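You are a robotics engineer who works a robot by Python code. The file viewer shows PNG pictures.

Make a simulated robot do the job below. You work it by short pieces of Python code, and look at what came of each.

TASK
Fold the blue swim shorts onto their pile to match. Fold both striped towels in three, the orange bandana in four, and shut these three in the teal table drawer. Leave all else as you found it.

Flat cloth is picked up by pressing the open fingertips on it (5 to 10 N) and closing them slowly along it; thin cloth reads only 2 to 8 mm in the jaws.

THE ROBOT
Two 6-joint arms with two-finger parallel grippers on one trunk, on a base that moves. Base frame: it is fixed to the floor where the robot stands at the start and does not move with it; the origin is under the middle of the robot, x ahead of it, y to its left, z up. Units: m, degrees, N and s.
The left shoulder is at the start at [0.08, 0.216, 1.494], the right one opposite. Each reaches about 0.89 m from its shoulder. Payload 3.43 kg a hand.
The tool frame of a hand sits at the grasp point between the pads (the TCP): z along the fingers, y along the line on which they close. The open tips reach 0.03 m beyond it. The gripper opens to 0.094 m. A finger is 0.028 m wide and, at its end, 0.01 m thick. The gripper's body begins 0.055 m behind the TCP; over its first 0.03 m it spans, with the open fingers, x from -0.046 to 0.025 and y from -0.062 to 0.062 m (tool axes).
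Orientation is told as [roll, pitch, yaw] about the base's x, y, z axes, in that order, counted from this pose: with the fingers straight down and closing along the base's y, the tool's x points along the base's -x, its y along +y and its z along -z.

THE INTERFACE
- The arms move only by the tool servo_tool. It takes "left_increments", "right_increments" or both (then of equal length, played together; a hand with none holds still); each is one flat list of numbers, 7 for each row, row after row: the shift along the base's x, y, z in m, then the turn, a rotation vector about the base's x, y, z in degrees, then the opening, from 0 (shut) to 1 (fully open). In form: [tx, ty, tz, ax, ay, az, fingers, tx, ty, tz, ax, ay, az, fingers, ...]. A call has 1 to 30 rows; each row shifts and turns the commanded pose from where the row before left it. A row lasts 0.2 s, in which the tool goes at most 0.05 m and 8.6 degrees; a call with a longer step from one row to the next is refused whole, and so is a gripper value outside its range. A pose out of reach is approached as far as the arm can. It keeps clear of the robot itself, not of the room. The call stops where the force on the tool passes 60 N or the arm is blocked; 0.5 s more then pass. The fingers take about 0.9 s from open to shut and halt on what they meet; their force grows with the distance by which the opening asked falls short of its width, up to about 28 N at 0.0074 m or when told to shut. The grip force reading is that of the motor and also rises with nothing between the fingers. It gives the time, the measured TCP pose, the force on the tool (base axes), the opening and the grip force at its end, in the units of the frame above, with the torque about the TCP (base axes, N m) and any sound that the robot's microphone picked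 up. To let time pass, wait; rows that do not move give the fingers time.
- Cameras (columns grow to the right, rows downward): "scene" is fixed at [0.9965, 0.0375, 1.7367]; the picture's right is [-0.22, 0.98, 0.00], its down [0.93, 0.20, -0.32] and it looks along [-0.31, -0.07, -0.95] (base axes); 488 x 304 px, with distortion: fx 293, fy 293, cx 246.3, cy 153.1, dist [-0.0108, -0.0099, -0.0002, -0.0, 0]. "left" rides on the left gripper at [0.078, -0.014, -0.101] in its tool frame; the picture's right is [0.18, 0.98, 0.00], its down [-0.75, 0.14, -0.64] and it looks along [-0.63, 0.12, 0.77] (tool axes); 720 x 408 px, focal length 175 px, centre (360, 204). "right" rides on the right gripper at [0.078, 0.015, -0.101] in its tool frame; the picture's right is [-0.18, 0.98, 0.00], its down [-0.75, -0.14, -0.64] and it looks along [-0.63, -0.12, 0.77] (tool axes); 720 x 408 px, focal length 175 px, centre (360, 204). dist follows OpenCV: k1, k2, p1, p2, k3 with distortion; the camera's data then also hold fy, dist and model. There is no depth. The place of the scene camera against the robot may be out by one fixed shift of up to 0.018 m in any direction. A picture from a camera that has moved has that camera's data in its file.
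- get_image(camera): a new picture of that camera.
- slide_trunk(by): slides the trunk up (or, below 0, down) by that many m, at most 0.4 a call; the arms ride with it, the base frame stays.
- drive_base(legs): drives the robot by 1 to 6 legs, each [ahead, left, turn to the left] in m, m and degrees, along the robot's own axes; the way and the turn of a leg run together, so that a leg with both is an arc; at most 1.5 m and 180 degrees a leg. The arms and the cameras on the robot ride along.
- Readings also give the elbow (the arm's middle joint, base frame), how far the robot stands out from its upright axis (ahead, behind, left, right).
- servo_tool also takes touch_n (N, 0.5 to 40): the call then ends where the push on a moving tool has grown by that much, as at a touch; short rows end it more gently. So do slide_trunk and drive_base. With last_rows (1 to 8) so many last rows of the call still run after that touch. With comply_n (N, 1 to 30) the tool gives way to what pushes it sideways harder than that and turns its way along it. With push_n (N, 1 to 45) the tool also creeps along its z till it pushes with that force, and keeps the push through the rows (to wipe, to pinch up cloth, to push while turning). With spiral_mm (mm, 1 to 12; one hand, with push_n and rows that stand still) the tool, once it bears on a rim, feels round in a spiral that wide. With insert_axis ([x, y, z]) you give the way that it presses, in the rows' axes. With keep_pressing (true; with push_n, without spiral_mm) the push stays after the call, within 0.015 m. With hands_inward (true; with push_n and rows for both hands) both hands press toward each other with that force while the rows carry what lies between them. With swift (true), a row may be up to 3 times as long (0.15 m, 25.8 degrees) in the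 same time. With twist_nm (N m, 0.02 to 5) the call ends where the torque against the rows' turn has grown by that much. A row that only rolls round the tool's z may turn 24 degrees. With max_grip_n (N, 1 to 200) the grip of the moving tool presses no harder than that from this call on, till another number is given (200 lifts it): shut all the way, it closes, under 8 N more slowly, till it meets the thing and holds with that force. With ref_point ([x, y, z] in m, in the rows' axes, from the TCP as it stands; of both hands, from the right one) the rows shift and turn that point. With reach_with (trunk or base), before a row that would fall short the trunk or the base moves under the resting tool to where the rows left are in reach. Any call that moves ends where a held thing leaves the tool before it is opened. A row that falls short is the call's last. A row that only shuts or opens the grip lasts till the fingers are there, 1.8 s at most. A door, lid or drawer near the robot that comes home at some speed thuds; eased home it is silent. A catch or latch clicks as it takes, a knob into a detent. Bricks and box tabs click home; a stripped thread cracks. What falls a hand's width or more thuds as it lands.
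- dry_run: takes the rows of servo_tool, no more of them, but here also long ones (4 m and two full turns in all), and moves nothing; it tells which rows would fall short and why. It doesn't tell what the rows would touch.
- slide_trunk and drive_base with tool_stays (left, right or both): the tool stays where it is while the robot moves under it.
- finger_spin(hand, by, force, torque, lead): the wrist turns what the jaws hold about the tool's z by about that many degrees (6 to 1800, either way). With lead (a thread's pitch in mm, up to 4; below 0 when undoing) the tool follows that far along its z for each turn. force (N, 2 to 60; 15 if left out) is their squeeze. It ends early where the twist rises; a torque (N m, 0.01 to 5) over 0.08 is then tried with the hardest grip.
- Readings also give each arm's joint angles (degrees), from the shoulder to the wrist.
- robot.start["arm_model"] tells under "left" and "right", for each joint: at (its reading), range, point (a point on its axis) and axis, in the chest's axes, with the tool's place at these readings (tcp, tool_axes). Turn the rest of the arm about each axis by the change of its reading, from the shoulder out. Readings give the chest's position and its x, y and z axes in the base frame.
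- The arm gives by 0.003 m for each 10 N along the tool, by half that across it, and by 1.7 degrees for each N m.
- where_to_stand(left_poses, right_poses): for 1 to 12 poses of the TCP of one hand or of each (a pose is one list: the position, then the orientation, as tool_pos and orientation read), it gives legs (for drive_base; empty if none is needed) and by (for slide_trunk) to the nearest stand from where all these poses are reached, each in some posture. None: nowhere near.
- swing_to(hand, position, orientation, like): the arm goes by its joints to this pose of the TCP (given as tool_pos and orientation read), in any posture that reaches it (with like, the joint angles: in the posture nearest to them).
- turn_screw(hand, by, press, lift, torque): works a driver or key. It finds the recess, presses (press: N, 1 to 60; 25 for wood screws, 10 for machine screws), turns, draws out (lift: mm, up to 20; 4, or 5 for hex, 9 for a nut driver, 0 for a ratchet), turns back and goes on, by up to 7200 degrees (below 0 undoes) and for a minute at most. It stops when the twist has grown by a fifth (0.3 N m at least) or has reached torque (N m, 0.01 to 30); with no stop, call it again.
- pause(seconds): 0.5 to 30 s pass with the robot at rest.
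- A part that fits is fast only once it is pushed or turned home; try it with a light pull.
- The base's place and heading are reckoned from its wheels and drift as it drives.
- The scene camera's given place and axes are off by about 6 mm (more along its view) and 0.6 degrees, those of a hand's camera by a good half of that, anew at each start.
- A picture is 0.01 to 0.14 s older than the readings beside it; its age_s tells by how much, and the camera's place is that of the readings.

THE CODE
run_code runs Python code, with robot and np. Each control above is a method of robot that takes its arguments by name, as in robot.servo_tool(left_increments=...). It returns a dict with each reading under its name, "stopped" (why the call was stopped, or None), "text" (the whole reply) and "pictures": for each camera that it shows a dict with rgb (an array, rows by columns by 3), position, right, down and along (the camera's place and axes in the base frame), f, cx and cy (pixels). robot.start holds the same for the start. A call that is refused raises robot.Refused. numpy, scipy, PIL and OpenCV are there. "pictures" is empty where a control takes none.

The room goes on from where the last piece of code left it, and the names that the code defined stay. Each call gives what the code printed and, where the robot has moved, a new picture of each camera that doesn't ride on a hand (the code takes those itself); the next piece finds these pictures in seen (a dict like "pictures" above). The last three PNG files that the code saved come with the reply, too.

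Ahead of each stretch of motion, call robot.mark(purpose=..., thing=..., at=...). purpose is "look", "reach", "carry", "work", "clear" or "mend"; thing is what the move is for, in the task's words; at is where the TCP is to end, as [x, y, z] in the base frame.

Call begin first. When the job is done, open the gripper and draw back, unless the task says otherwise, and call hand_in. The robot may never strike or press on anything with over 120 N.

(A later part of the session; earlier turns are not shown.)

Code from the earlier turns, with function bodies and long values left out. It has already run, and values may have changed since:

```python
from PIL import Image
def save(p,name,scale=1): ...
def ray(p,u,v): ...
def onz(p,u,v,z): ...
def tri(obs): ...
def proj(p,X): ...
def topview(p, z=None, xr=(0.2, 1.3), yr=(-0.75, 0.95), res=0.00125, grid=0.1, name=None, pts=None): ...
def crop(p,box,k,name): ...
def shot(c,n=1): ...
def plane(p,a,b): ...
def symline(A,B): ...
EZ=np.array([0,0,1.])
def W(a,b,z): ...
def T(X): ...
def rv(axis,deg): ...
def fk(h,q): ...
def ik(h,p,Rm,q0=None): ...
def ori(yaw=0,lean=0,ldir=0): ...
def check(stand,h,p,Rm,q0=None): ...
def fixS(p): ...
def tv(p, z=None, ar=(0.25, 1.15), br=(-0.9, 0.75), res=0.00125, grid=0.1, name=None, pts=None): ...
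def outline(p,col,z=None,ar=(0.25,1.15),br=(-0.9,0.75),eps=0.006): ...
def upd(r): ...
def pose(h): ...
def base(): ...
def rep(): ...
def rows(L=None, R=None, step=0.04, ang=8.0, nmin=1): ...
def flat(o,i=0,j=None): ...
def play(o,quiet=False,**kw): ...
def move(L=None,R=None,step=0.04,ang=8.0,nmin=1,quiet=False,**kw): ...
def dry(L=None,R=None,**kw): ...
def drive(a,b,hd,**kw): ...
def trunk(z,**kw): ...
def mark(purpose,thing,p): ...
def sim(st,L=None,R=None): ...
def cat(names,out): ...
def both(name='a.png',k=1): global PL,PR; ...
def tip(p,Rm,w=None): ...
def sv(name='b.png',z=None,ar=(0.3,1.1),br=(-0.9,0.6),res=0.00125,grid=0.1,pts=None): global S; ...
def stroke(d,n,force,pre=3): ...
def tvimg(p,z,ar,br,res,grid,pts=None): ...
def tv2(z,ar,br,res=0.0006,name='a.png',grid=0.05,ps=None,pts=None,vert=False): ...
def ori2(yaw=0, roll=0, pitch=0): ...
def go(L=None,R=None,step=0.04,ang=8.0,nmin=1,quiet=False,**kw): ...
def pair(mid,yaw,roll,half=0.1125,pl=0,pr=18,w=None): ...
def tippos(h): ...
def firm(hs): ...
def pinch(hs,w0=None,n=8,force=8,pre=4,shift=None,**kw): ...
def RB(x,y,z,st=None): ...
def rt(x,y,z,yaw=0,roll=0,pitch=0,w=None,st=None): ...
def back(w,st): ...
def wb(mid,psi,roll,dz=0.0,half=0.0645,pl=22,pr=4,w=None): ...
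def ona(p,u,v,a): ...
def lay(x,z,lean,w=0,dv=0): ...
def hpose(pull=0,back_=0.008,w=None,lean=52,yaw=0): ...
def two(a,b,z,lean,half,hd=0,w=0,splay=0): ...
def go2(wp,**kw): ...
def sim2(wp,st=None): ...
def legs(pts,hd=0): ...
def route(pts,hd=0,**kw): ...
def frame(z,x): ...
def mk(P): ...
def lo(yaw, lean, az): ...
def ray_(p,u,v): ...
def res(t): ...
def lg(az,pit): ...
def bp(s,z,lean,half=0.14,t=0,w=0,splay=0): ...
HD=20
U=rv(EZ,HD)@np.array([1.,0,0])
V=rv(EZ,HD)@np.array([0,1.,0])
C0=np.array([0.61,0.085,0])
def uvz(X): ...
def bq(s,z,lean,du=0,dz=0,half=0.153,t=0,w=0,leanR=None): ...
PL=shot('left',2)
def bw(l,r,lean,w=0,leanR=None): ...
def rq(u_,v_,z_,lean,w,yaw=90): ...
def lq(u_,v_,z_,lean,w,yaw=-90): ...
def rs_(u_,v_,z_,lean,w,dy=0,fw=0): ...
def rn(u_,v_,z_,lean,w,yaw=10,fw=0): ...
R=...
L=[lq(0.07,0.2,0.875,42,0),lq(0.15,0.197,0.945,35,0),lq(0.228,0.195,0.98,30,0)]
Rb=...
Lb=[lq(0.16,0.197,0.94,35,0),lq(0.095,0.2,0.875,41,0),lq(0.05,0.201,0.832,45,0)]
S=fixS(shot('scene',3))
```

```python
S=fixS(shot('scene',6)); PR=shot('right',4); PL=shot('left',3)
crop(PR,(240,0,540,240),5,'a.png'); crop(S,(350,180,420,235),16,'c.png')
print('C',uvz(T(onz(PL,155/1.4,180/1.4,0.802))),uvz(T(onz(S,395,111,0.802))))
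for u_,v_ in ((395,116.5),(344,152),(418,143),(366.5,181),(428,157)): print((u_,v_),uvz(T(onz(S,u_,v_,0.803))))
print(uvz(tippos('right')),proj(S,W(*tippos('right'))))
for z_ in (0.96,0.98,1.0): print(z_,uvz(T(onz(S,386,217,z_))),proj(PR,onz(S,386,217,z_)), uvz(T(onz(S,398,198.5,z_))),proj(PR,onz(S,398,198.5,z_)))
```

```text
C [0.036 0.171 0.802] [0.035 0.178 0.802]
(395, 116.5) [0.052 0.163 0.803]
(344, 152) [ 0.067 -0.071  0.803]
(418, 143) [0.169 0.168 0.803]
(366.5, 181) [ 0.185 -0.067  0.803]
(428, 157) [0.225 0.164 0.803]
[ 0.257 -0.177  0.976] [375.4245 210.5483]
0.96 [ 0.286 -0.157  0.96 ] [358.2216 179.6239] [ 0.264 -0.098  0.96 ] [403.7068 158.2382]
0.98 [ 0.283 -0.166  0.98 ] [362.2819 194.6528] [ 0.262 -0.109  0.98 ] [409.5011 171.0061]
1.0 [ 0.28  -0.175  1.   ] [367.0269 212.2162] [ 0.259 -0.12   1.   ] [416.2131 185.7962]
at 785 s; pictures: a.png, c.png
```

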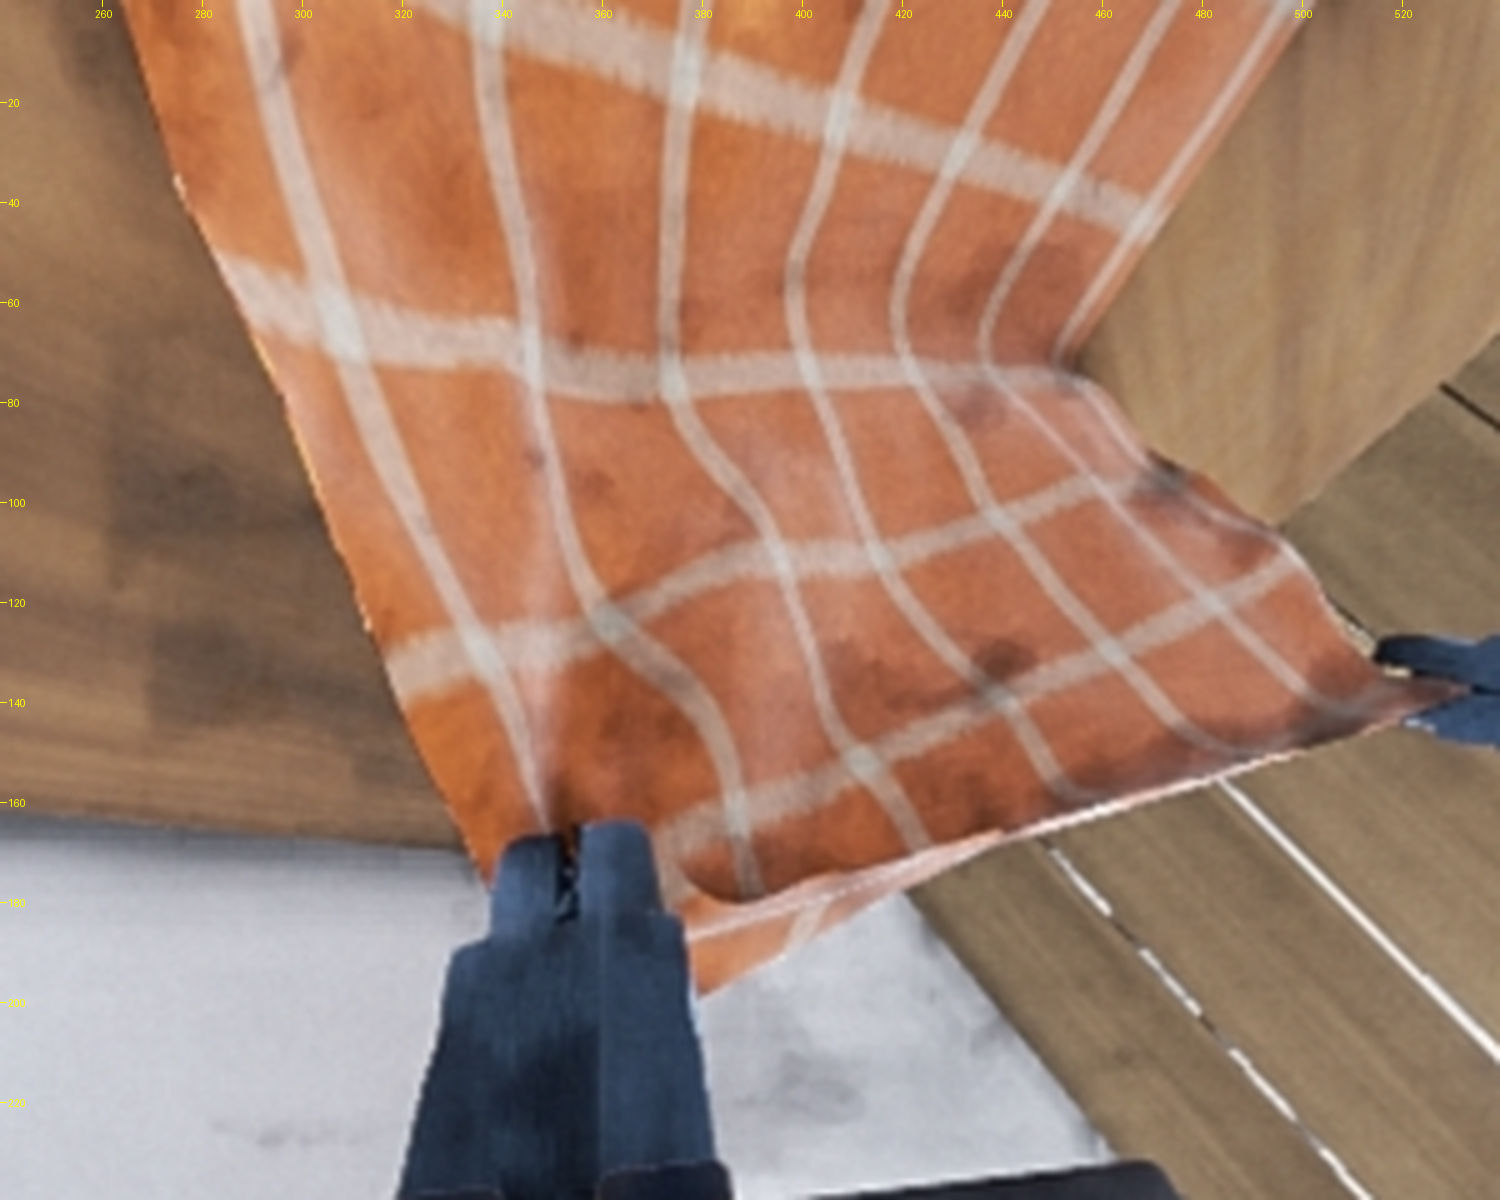

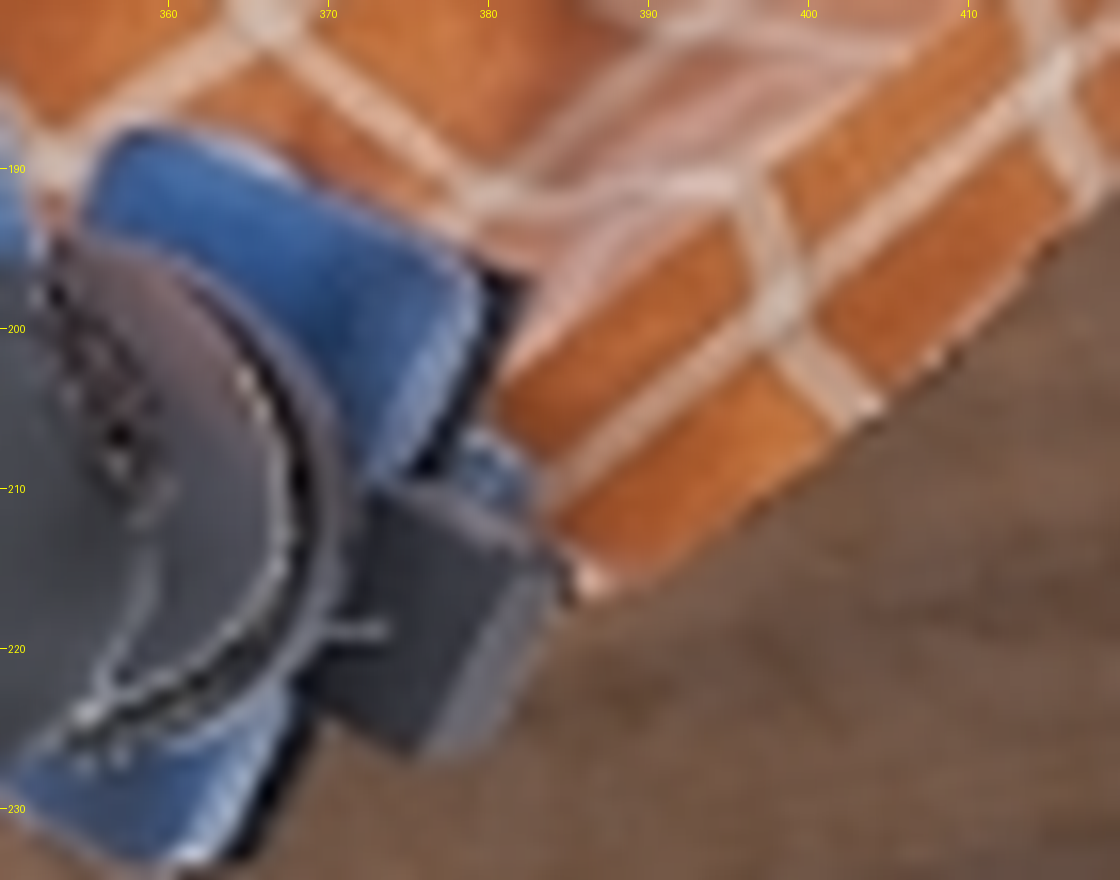

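```python
Rb=[rn(0.255,-0.183,0.96,39,0,yaw=26,fw=17),rn(0.19,-0.19,0.90,44,0,yaw=40,fw=10),rn(0.135,-0.193,0.848,48,0,yaw=52,fw=2),rn(0.108,-0.194,0.832,48,0,yaw=58,fw=-3)]
Lb=[lq(0.228,0.187,0.97,30,0),lq(0.16,0.185,0.912,36,0),lq(0.10,0.184,0.853,42,0),lq(0.068,0.184,0.828,45,0)]
mark('work','orange bandana',Rb[-1][0])
go(Lb,Rb,step=0.018)
S=fixS(shot('scene',3)); both('a.png',1.4); crop(S,(290,80,450,230),8,'c.png')
```

```text
t 788.3 stopped: None base [ 0.165 -0.039 16.05   1.381]
  left [0.5909 0.2739 0.8487] z [ 0.66  0.24 -0.71] y [0.67 0.24 0.7 ] F [4.2 1.7 2. ] w 0.0054 g 28.5 q [ -9. -13.   0. 105. -12. -49. -73.]
  right [ 0.7859 -0.0807  0.8518] z [-0.28  0.69 -0.66] y [-0.9   0.05  0.44] F [2.2 0.6 1.4] w 0.0022 g 28.3 q [ 16.  36.   0.  38.  44. -95. -81.]
  > left joints allow a turn about the tool's z of: [100.0, -240.0]
  > right joints allow a turn about the tool's z of: [250.0, -90.0]
  > stops so far: 2, the hardest at 60 N
at 789 s; pictures: scene, a.png, c.png
```

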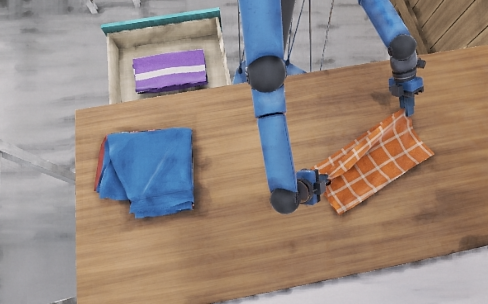

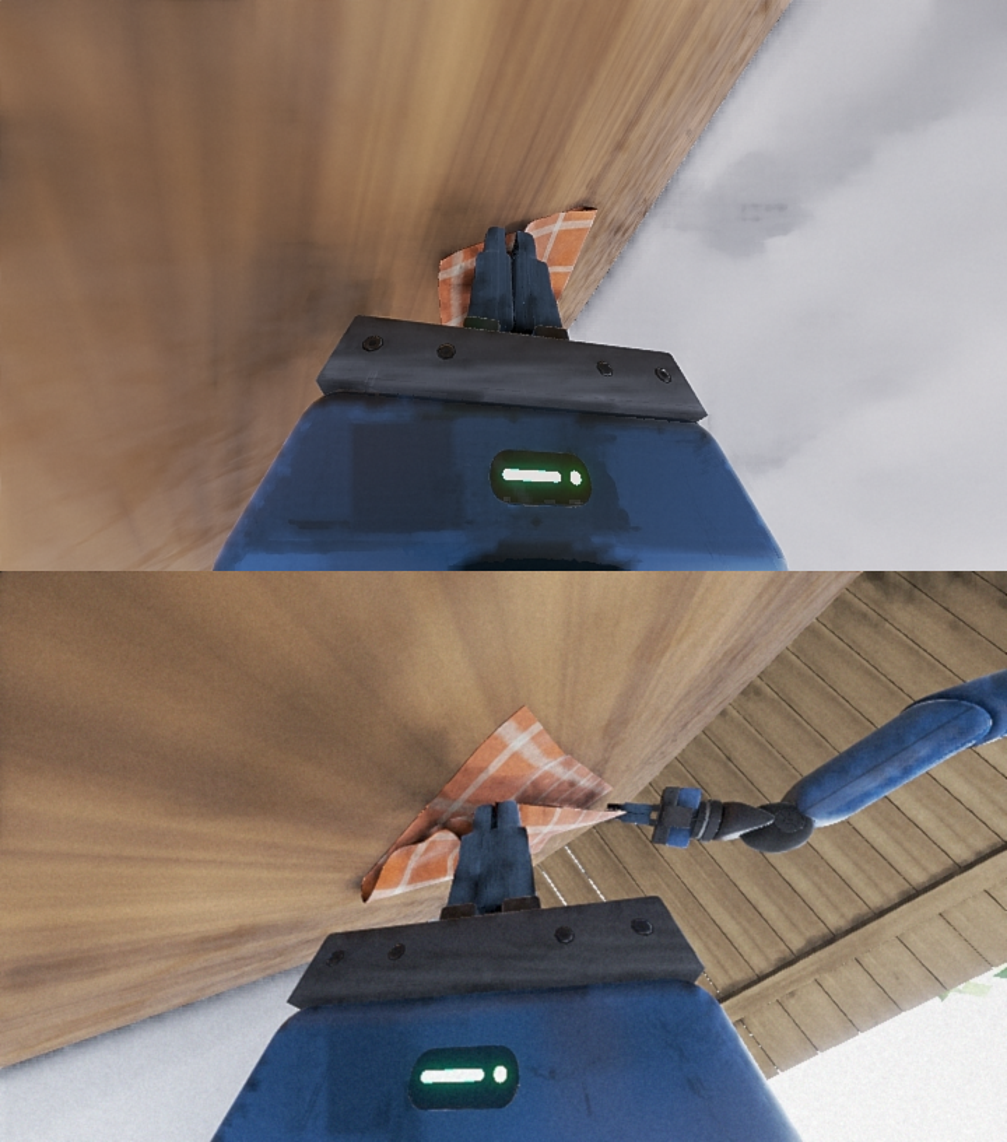

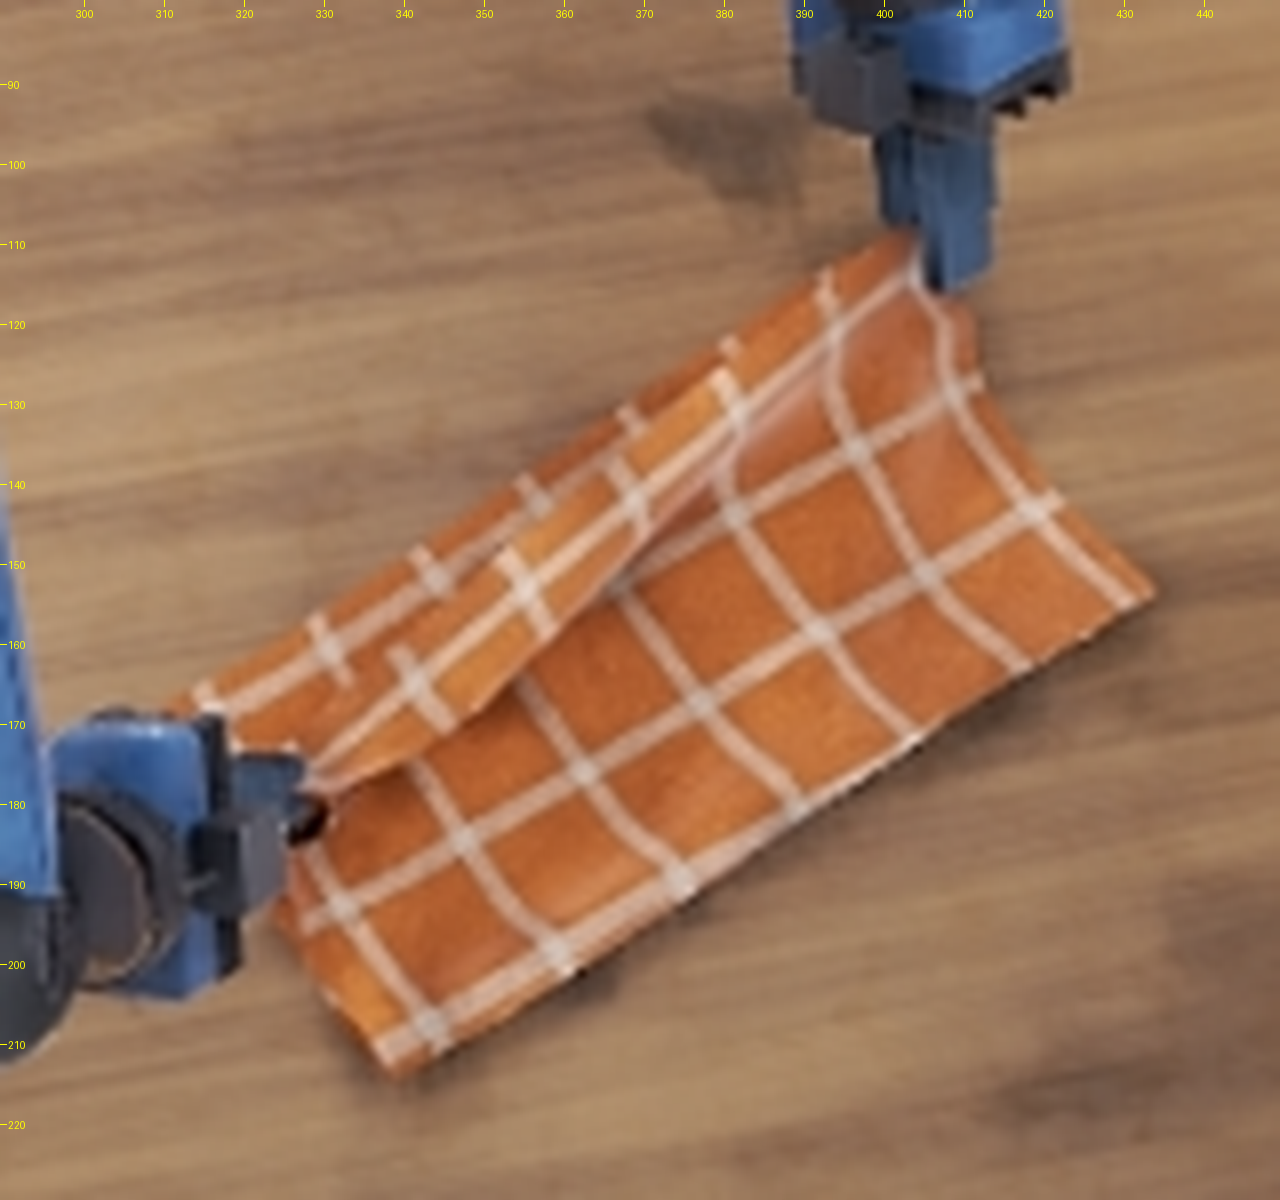

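```python
Rb=[rn(0.082,-0.2,0.826,47,0,yaw=56,fw=-3)]
Lb=[lq(0.045,0.183,0.816,45,0)]
mark('work','orange bandana',Rb[-1][0])
go(Lb,Rb,step=0.008)
S=fixS(shot('scene',5)); both('a.png',1.4); crop(S,(290,80,450,230),8,'c.png')
```

```text
t 789.7 stopped: None base [ 0.165 -0.039 16.05   1.381]
  left [0.5705 0.2647 0.8378] z [ 0.67  0.24 -0.7 ] y [0.66 0.24 0.71] F [3.5 1.2 2.9] w 0.0054 g 28.1 q [-11. -16.   0. 106. -14. -46. -70.]
  right [ 0.7625 -0.0945  0.8469] z [-0.29  0.67 -0.68] y [-0.89  0.08  0.45] F [2.  1.3 1.5] w 0.0022 g 28.0 q [ 17.  30.   0.  49.  42. -99. -77.]
  > left joints allow a turn about the tool's z of: [100.0, -240.0]
  > right joints allow a turn about the tool's z of: [240.0, -90.0]
  > stops so far: 2, the hardest at 60 N
at 790 s; pictures: scene, a.png, c.png
```

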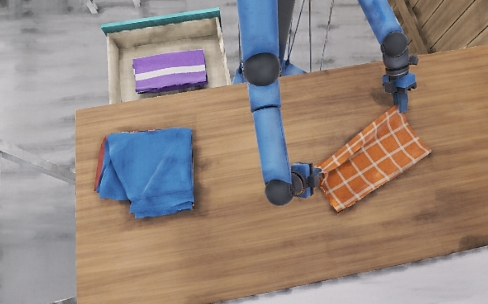

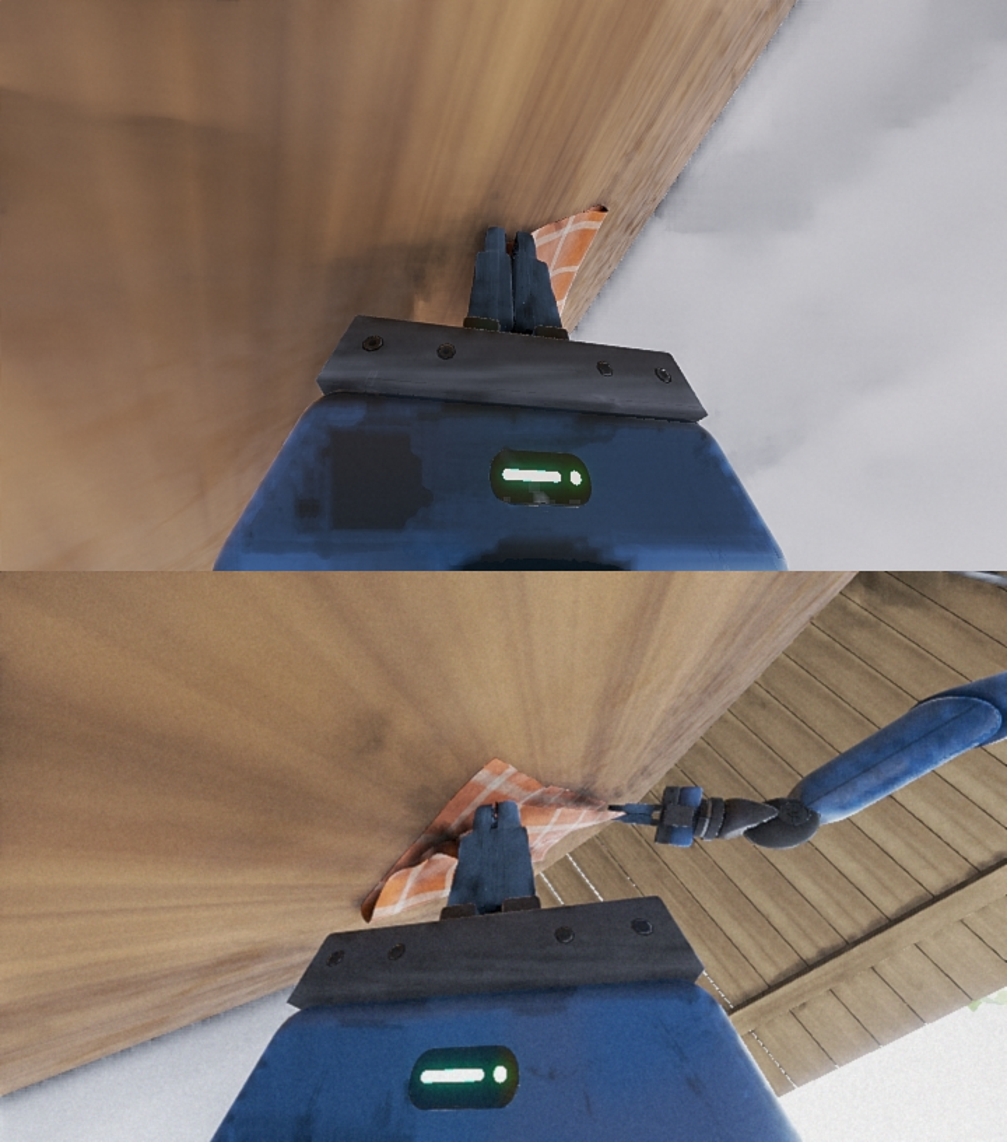

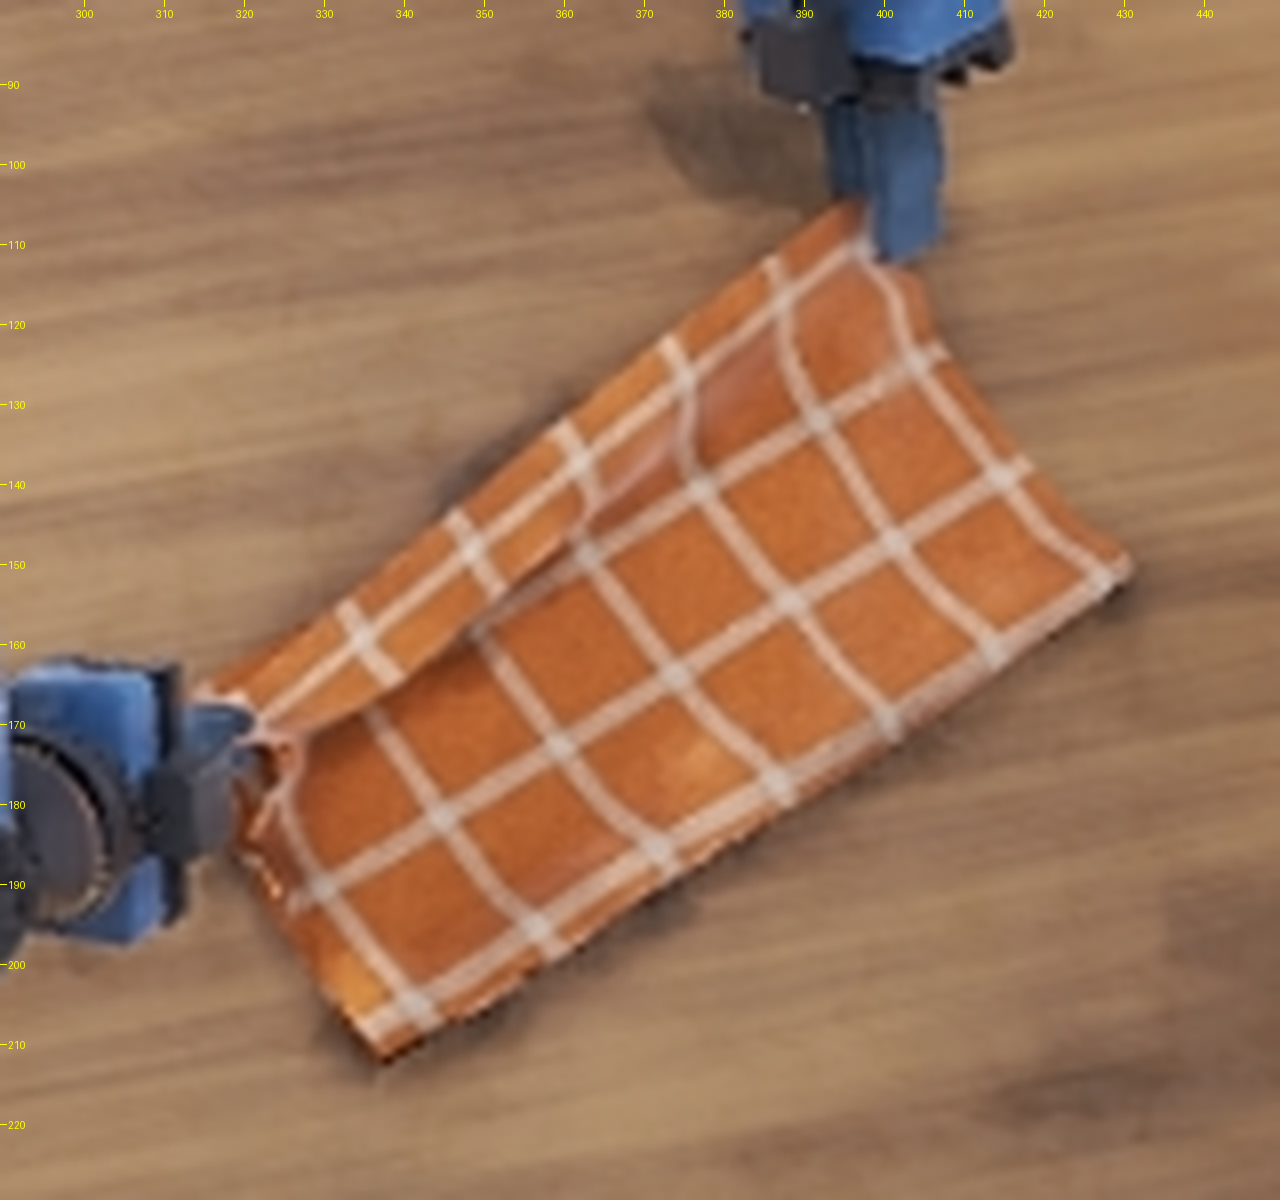

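```python
R=[rn(0.084,-0.201,0.829,47,0.024,yaw=56,fw=-3),rn(0.084,-0.24,0.84,44,0.03,yaw=58),rn(0.11,-0.25,0.90,28,0.045,yaw=85)]
L=[lq(0.047,0.184,0.823,45,0.024),lq(0.035,0.215,0.835,44,0.03),lq(0.02,0.225,0.90,32,0.045)]
mark('clear','orange bandana',R[-1][0])
go(L,R,step=0.02,nmin=3)
robot.pause(seconds=0.5)
S=fixS(shot('scene',6)); both('a.png',1.4); crop(S,(290,80,450,230),8,'c.png')
```

```text
t 792.9 stopped: None base [ 0.165 -0.039 16.05   1.381]
  left [0.5361 0.2981 0.9247] z [ 0.5   0.18 -0.85] y [0.8  0.29 0.53] F [2.5 3.3 1.1] w 0.0446 g 0.0 q [ -0. -14.   0. 125.  -2. -79. -86.]
  right [ 0.8043 -0.1261  0.9254] z [-0.16  0.44 -0.88] y [-0.96 -0.26  0.04] F [ 2.  -1.2  1. ] w 0.045 g 0.1 q [  15.   30.    0.   70.   28. -108.  -97.]
  > left joints allow a turn about the tool's z of: [80.0, -250.0]
  > right joints allow a turn about the tool's z of: [260.0, -70.0]
  > stops so far: 2, the hardest at 60 N
at 793 s; pictures: scene, a.png, c.png
```

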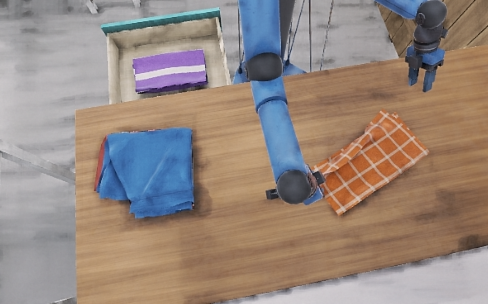

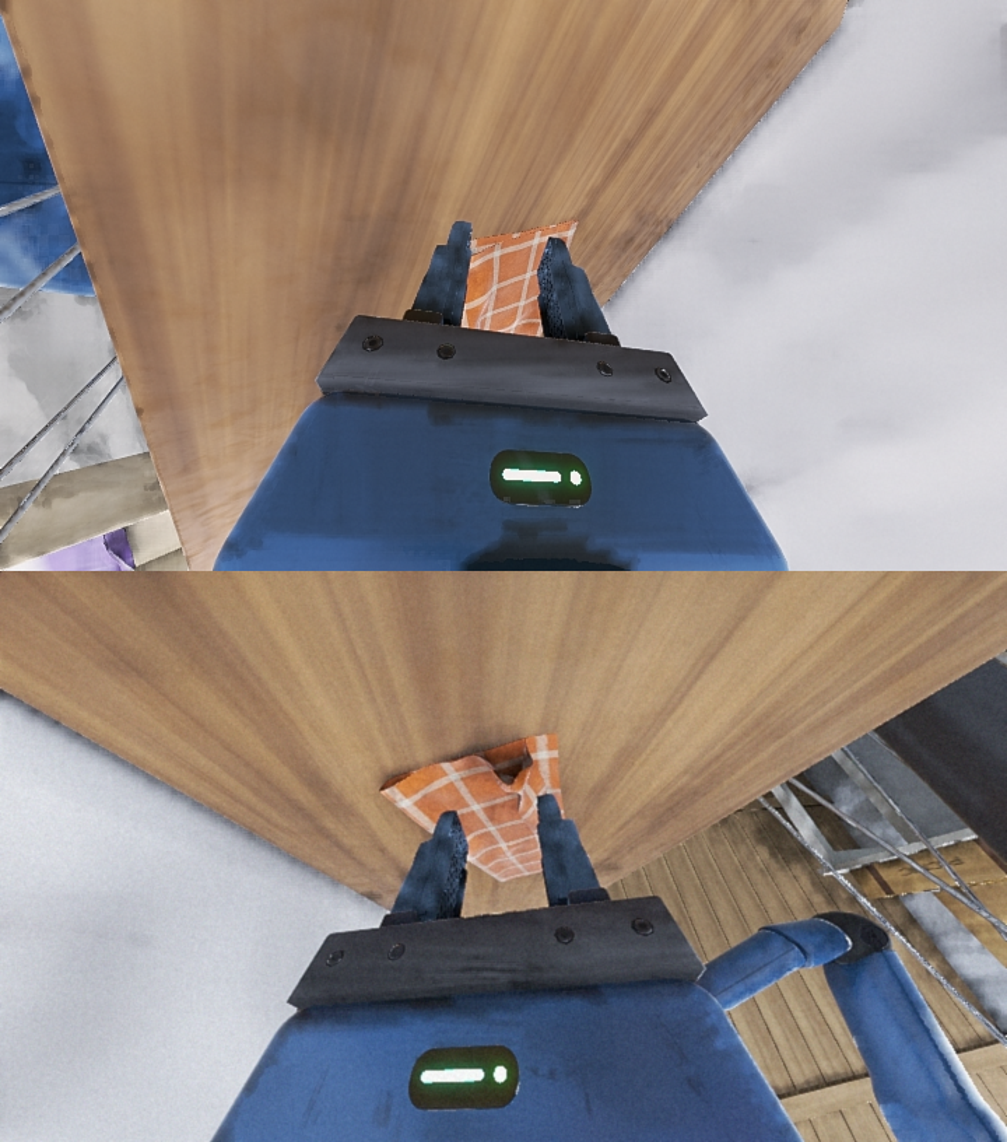

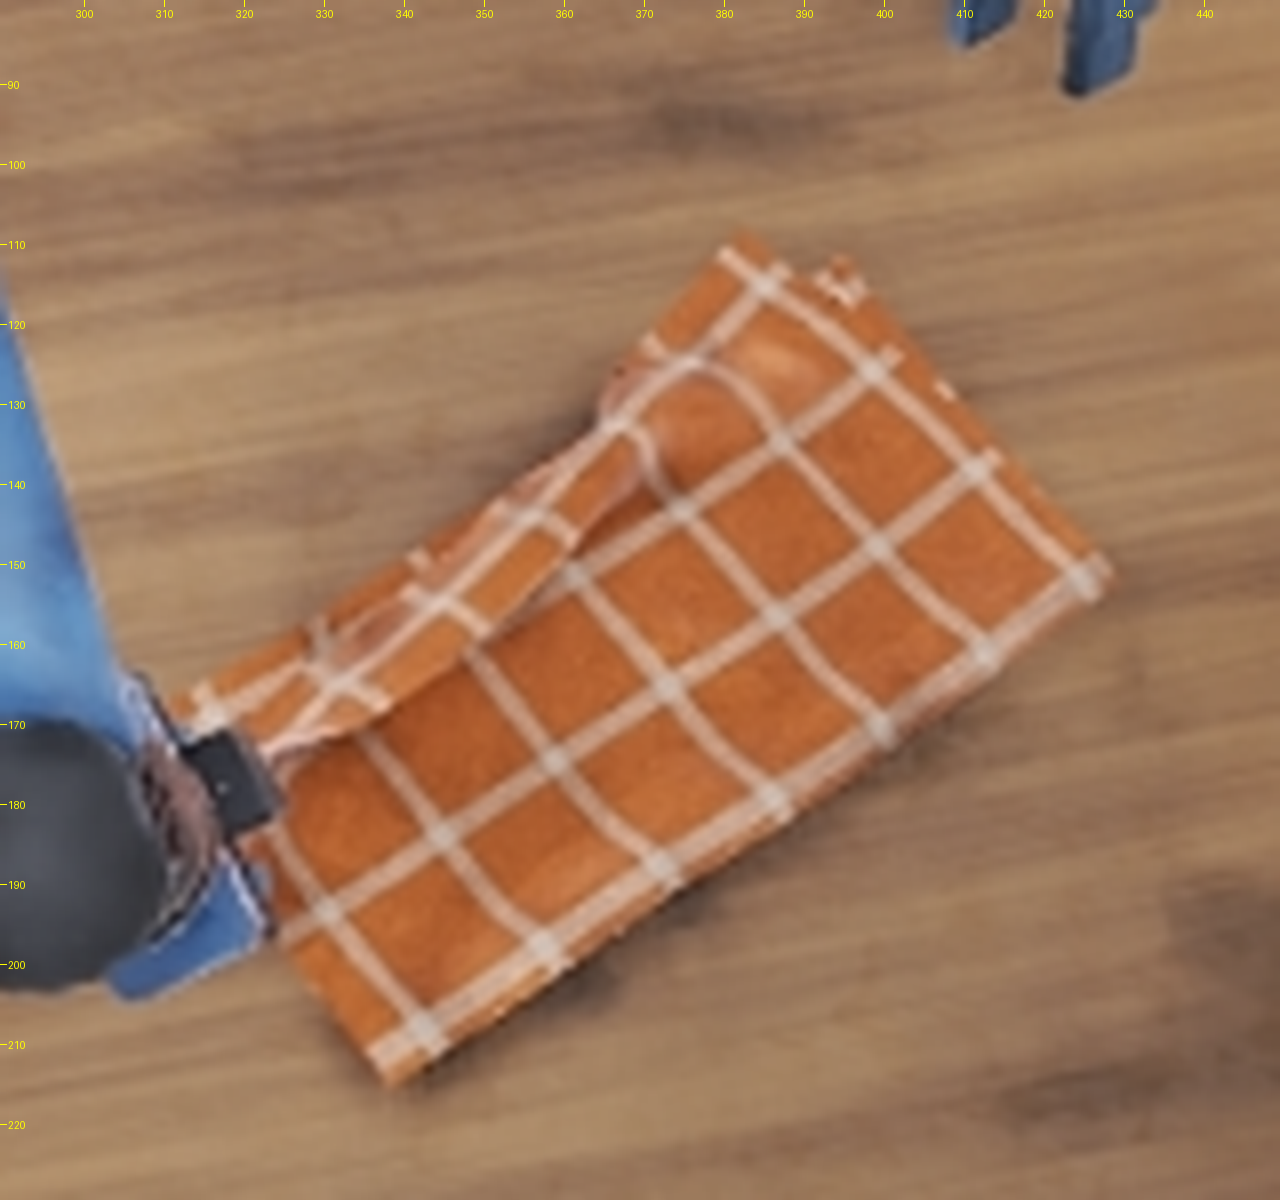

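```python
PR=shot('right',8); PL=shot('left',5)
im=Image.fromarray(PR['rgb']).crop((265,105,425,235)).rotate(180).resize((1440,1170),Image.BICUBIC); im.save('b.png')
crop(PR,(320,105,420,205),13,'a.png'); crop(PL,(310,140,430,250),10,'c.png')
PRc=PR
```

```text
at 793 s; pictures: b.png, a.png, c.png
```

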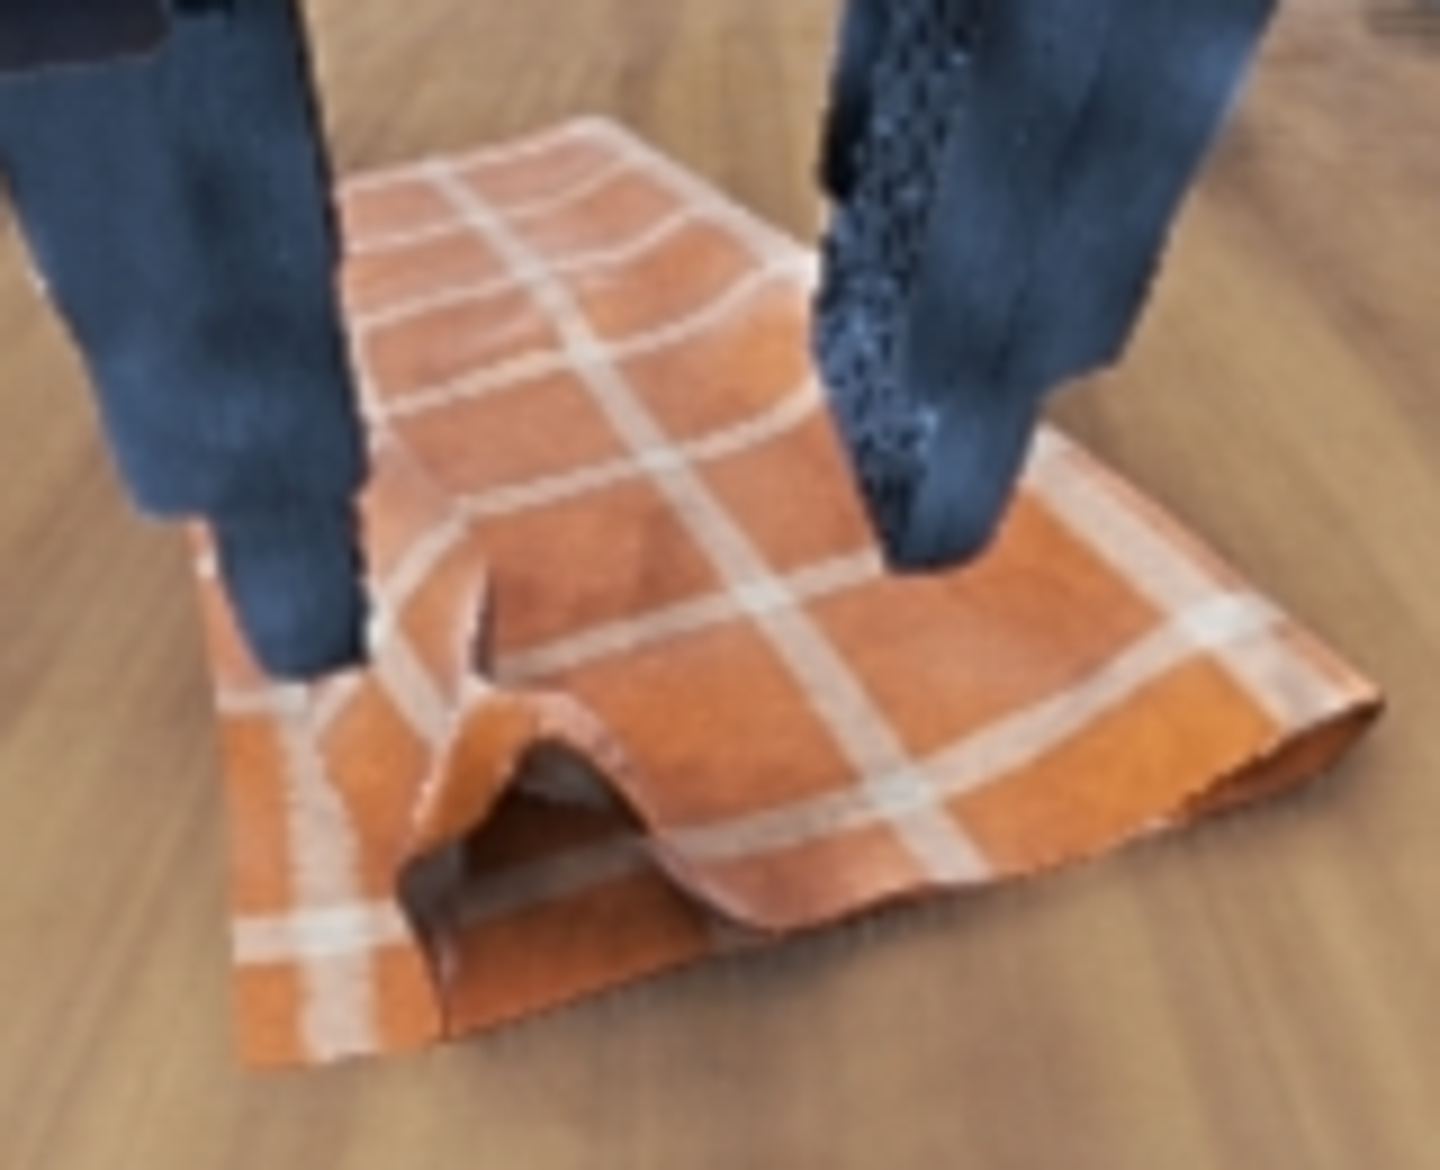

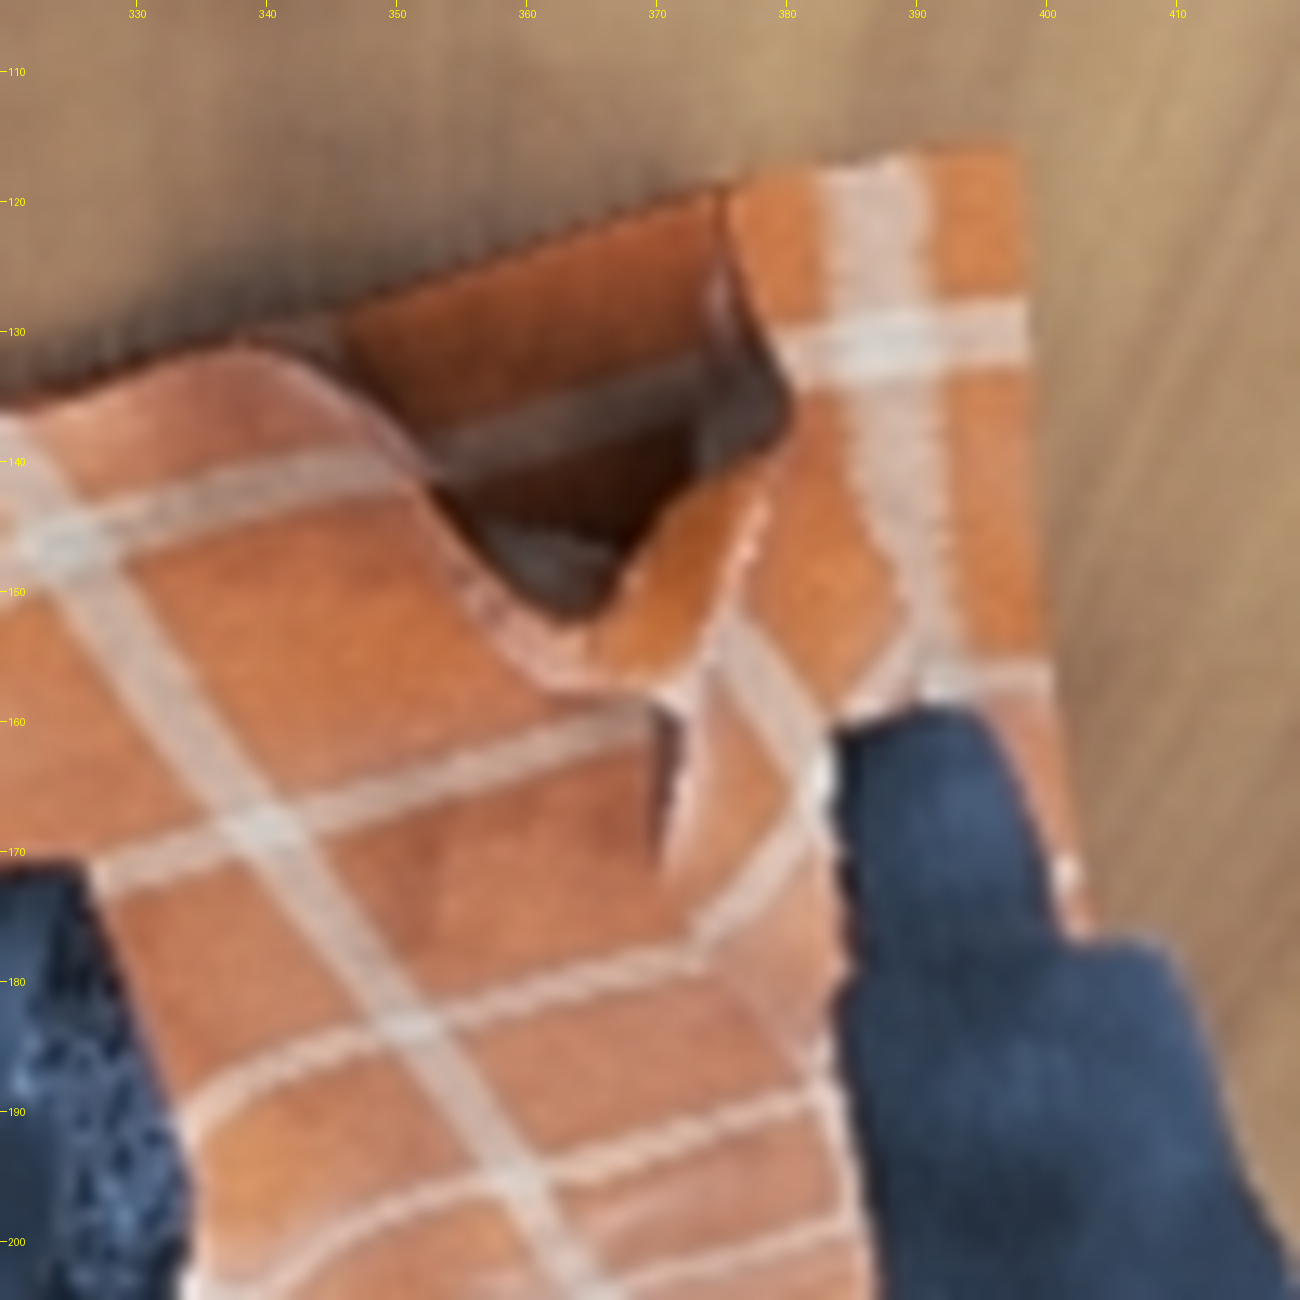

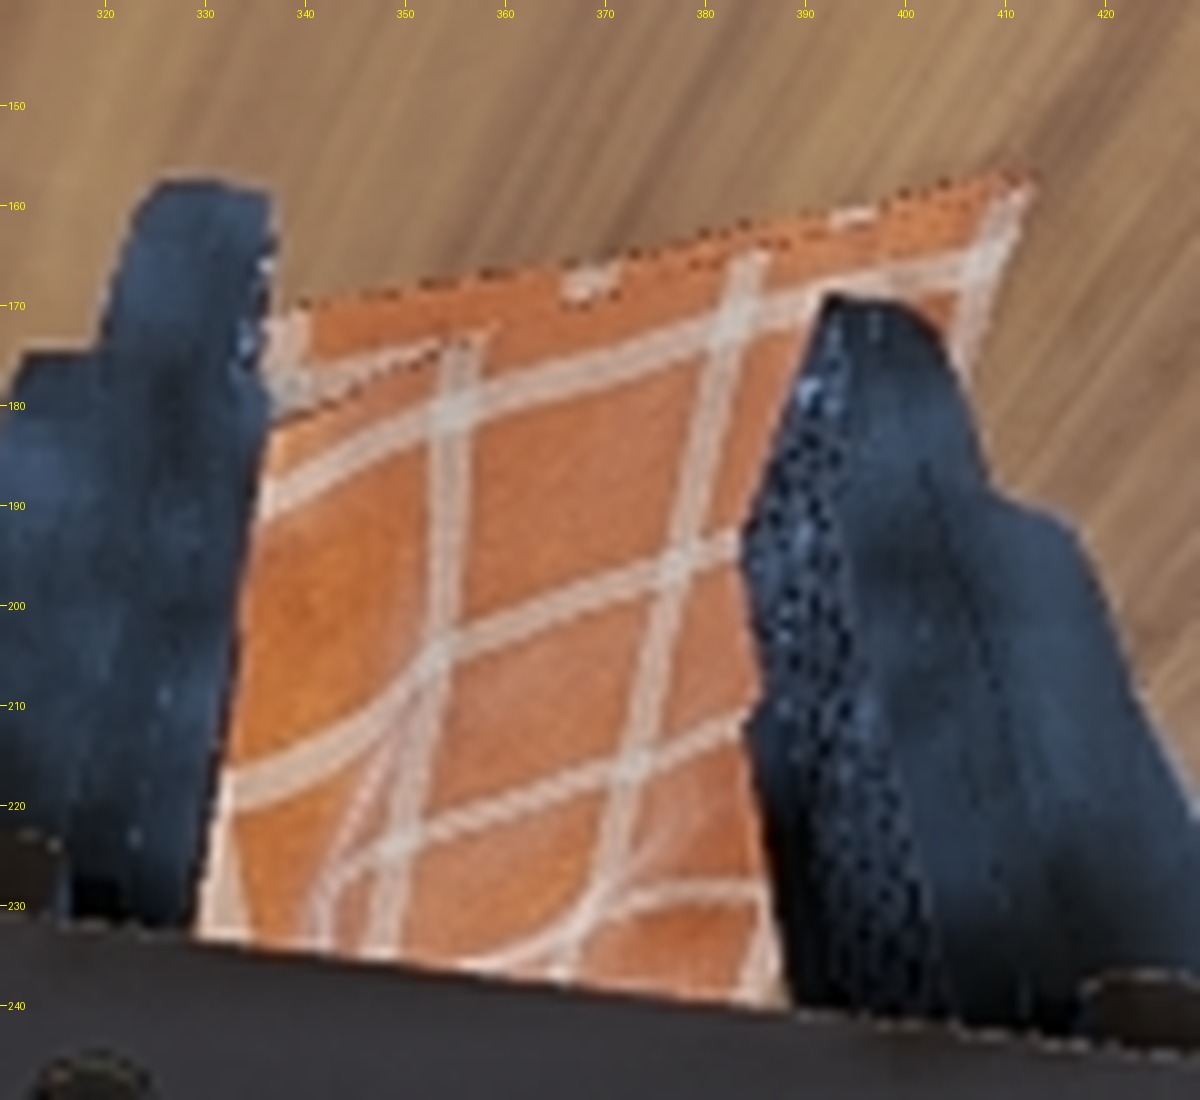

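```python
S=fixS(shot('scene',8))
for nm,pts,z_ in (('row5',((330.5,193),(344.5,184),(359,174.5),(373,165),(386.5,156.5),(399,147.5),(411.5,138)),0.806),('row6',((361,151),(374.5,143),(387,134.5),(398.5,125.5)),0.806),('row4',((342.5,208),(372,187.5),(399.5,170),(425,152)),0.813),('apex',((338,215),(374,190),(428.5,151)),0.807),('row1',((316,169),(330,160),(394,115.5)),0.802),('D,x',((382.5,108),(385,115)),0.804),('C,B',((395,111),(309,167)),0.802)):
    print(nm,[list(uvz(T(onz(S,u_,v_,z_)))[:2]) for u_,v_ in pts])
for nm,uv,z_ in (('B',(398,115.5),0.802),('row1',(387,131),0.802),('A',(375,118.5),0.803),('row5',(324,147),0.805),('row2 edge',(342,130),0.802),('apex',(271.5,157),0.807),('row4',(289,166),0.813)):
    print(nm,uvz(T(onz(PRc,*uv,z_))))
```

```text
row5 [[np.float64(0.158), np.float64(-0.192)], [np.float64(0.157), np.float64(-0.136)], [np.float64(0.156), np.float64(-0.076)], [np.float64(0.153), np.float64(-0.016)], [np.float64(0.153), np.float64(0.041)], [np.float64(0.149), np.float64(0.098)], [np.float64(0.144), np.float64(0.158)]]
row6 [[np.float64(0.094), np.float64(-0.021)], [np.float64(0.094), np.float64(0.037)], [np.float64(0.091), np.float64(0.093)], [np.float64(0.085), np.float64(0.149)]]
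row4 [[np.float64(0.216), np.float64(-0.19)], [np.float64(0.211), np.float64(-0.069)], [np.float64(0.211), np.float64(0.045)], [np.float64(0.206), np.float64(0.159)]]
apex [[np.float64(0.227), np.float64(-0.213)], [np.float64(0.221), np.float64(-0.066)], [np.float64(0.209), np.float64(0.176)]]
row1 [[np.float64(0.068), np.float64(-0.186)], [np.float64(0.066), np.float64(-0.128)], [np.float64(0.047), np.float64(0.163)]]
D,x [[np.float64(0.003), np.float64(0.145)], [np.float64(0.029), np.float64(0.135)]]
C,B [[np.float64(0.035), np.float64(0.178)], [np.float64(0.051), np.float64(-0.202)]]
B [ 0.059 -0.212  0.802]
row1 [ 0.075 -0.192  0.802]
A [ 0.087 -0.219  0.803]
row5 [ 0.164 -0.199  0.805]
row2 edge [ 0.131 -0.216  0.802]
apex [ 0.238 -0.211  0.807]
row4 [ 0.224 -0.19   0.813]
at 793 s; pictures: none, as the robot has not moved
```

```python
def lv(u_,v_,z_,lean,w,yaw=0): return tip(C0+u_*U+v_*V+z_*EZ,lo(HD+yaw,lean,HD),w)
R=[rs_(0.092,-0.255,0.83,48,0.034)]
L=[lv(0.017,0.122,0.85,8,0.036)]
sim(base(),L+[lv(0.017,0.122,0.806,5,0.036),lv(0.22,0.15,0.98,15,0)],R+[rs_(0.092,-0.2,0.815,54,0.034)])
mark('reach','orange bandana',R[-1][0])
go(L,R,step=0.025)
S=fixS(shot('scene',3)); PR=shot('right',5); PL=shot('left',4)
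crop(PR,(290,120,440,240),9,'a.png'); crop(PL,(270,60,470,240),7,'b.png')
```

```text
left [0.58  0.204 0.88 ] [ -15.    3.    0.  104.   -3. -100.   19.] err 0.0 elbow [0.24 0.19 1.02]
left [0.582 0.205 0.836] [-15.   4.   0.  95.  -2. -95.  19.] err 0.0 elbow [0.25 0.19 1.02]
left [0.758 0.299 1.009] [  -6.   34.    0.   82.   -3. -101.    9.] err 0.0 elbow [0.41 0.23 1.1 ]
right [ 0.791 -0.144  0.85 ] [  23.   39.    0.   33.   42.  -96. -122.] err 0.0 elbow [ 0.56 -0.25  1.12]
right [ 0.773 -0.094  0.833] [  19.   40.    0.   23.   48.  -91. -125.] err 0.0 elbow [ 0.56 -0.24  1.13]
t 796.4 stopped: None base [ 0.165 -0.039 16.05   1.381]
  left [0.5807 0.2048 0.8803] z [ 0.13  0.04 -0.99] y [-0.34  0.94 -0.  ] F [-0.5  1.2  1.3] w 0.0356 g 0.0 q [ -15.    3.    0.  105.   -2. -101.   19.]
  right [ 0.7915 -0.1435  0.8504] z [-0.25  0.7  -0.67] y [-0.94 -0.34 -0.  ] F [ 2.9 -1.6  2.2] w 0.0353 g 0.0 q [  23.   37.    0.   36.   42.  -97. -120.]
  > left joints allow a turn about the tool's z of: [190.0, -150.0]
  > right joints allow a turn about the tool's z of: [290.0, -50.0]
  > stops so far: 2, the hardest at 60 N
at 796 s; pictures: scene, a.png, b.png
```

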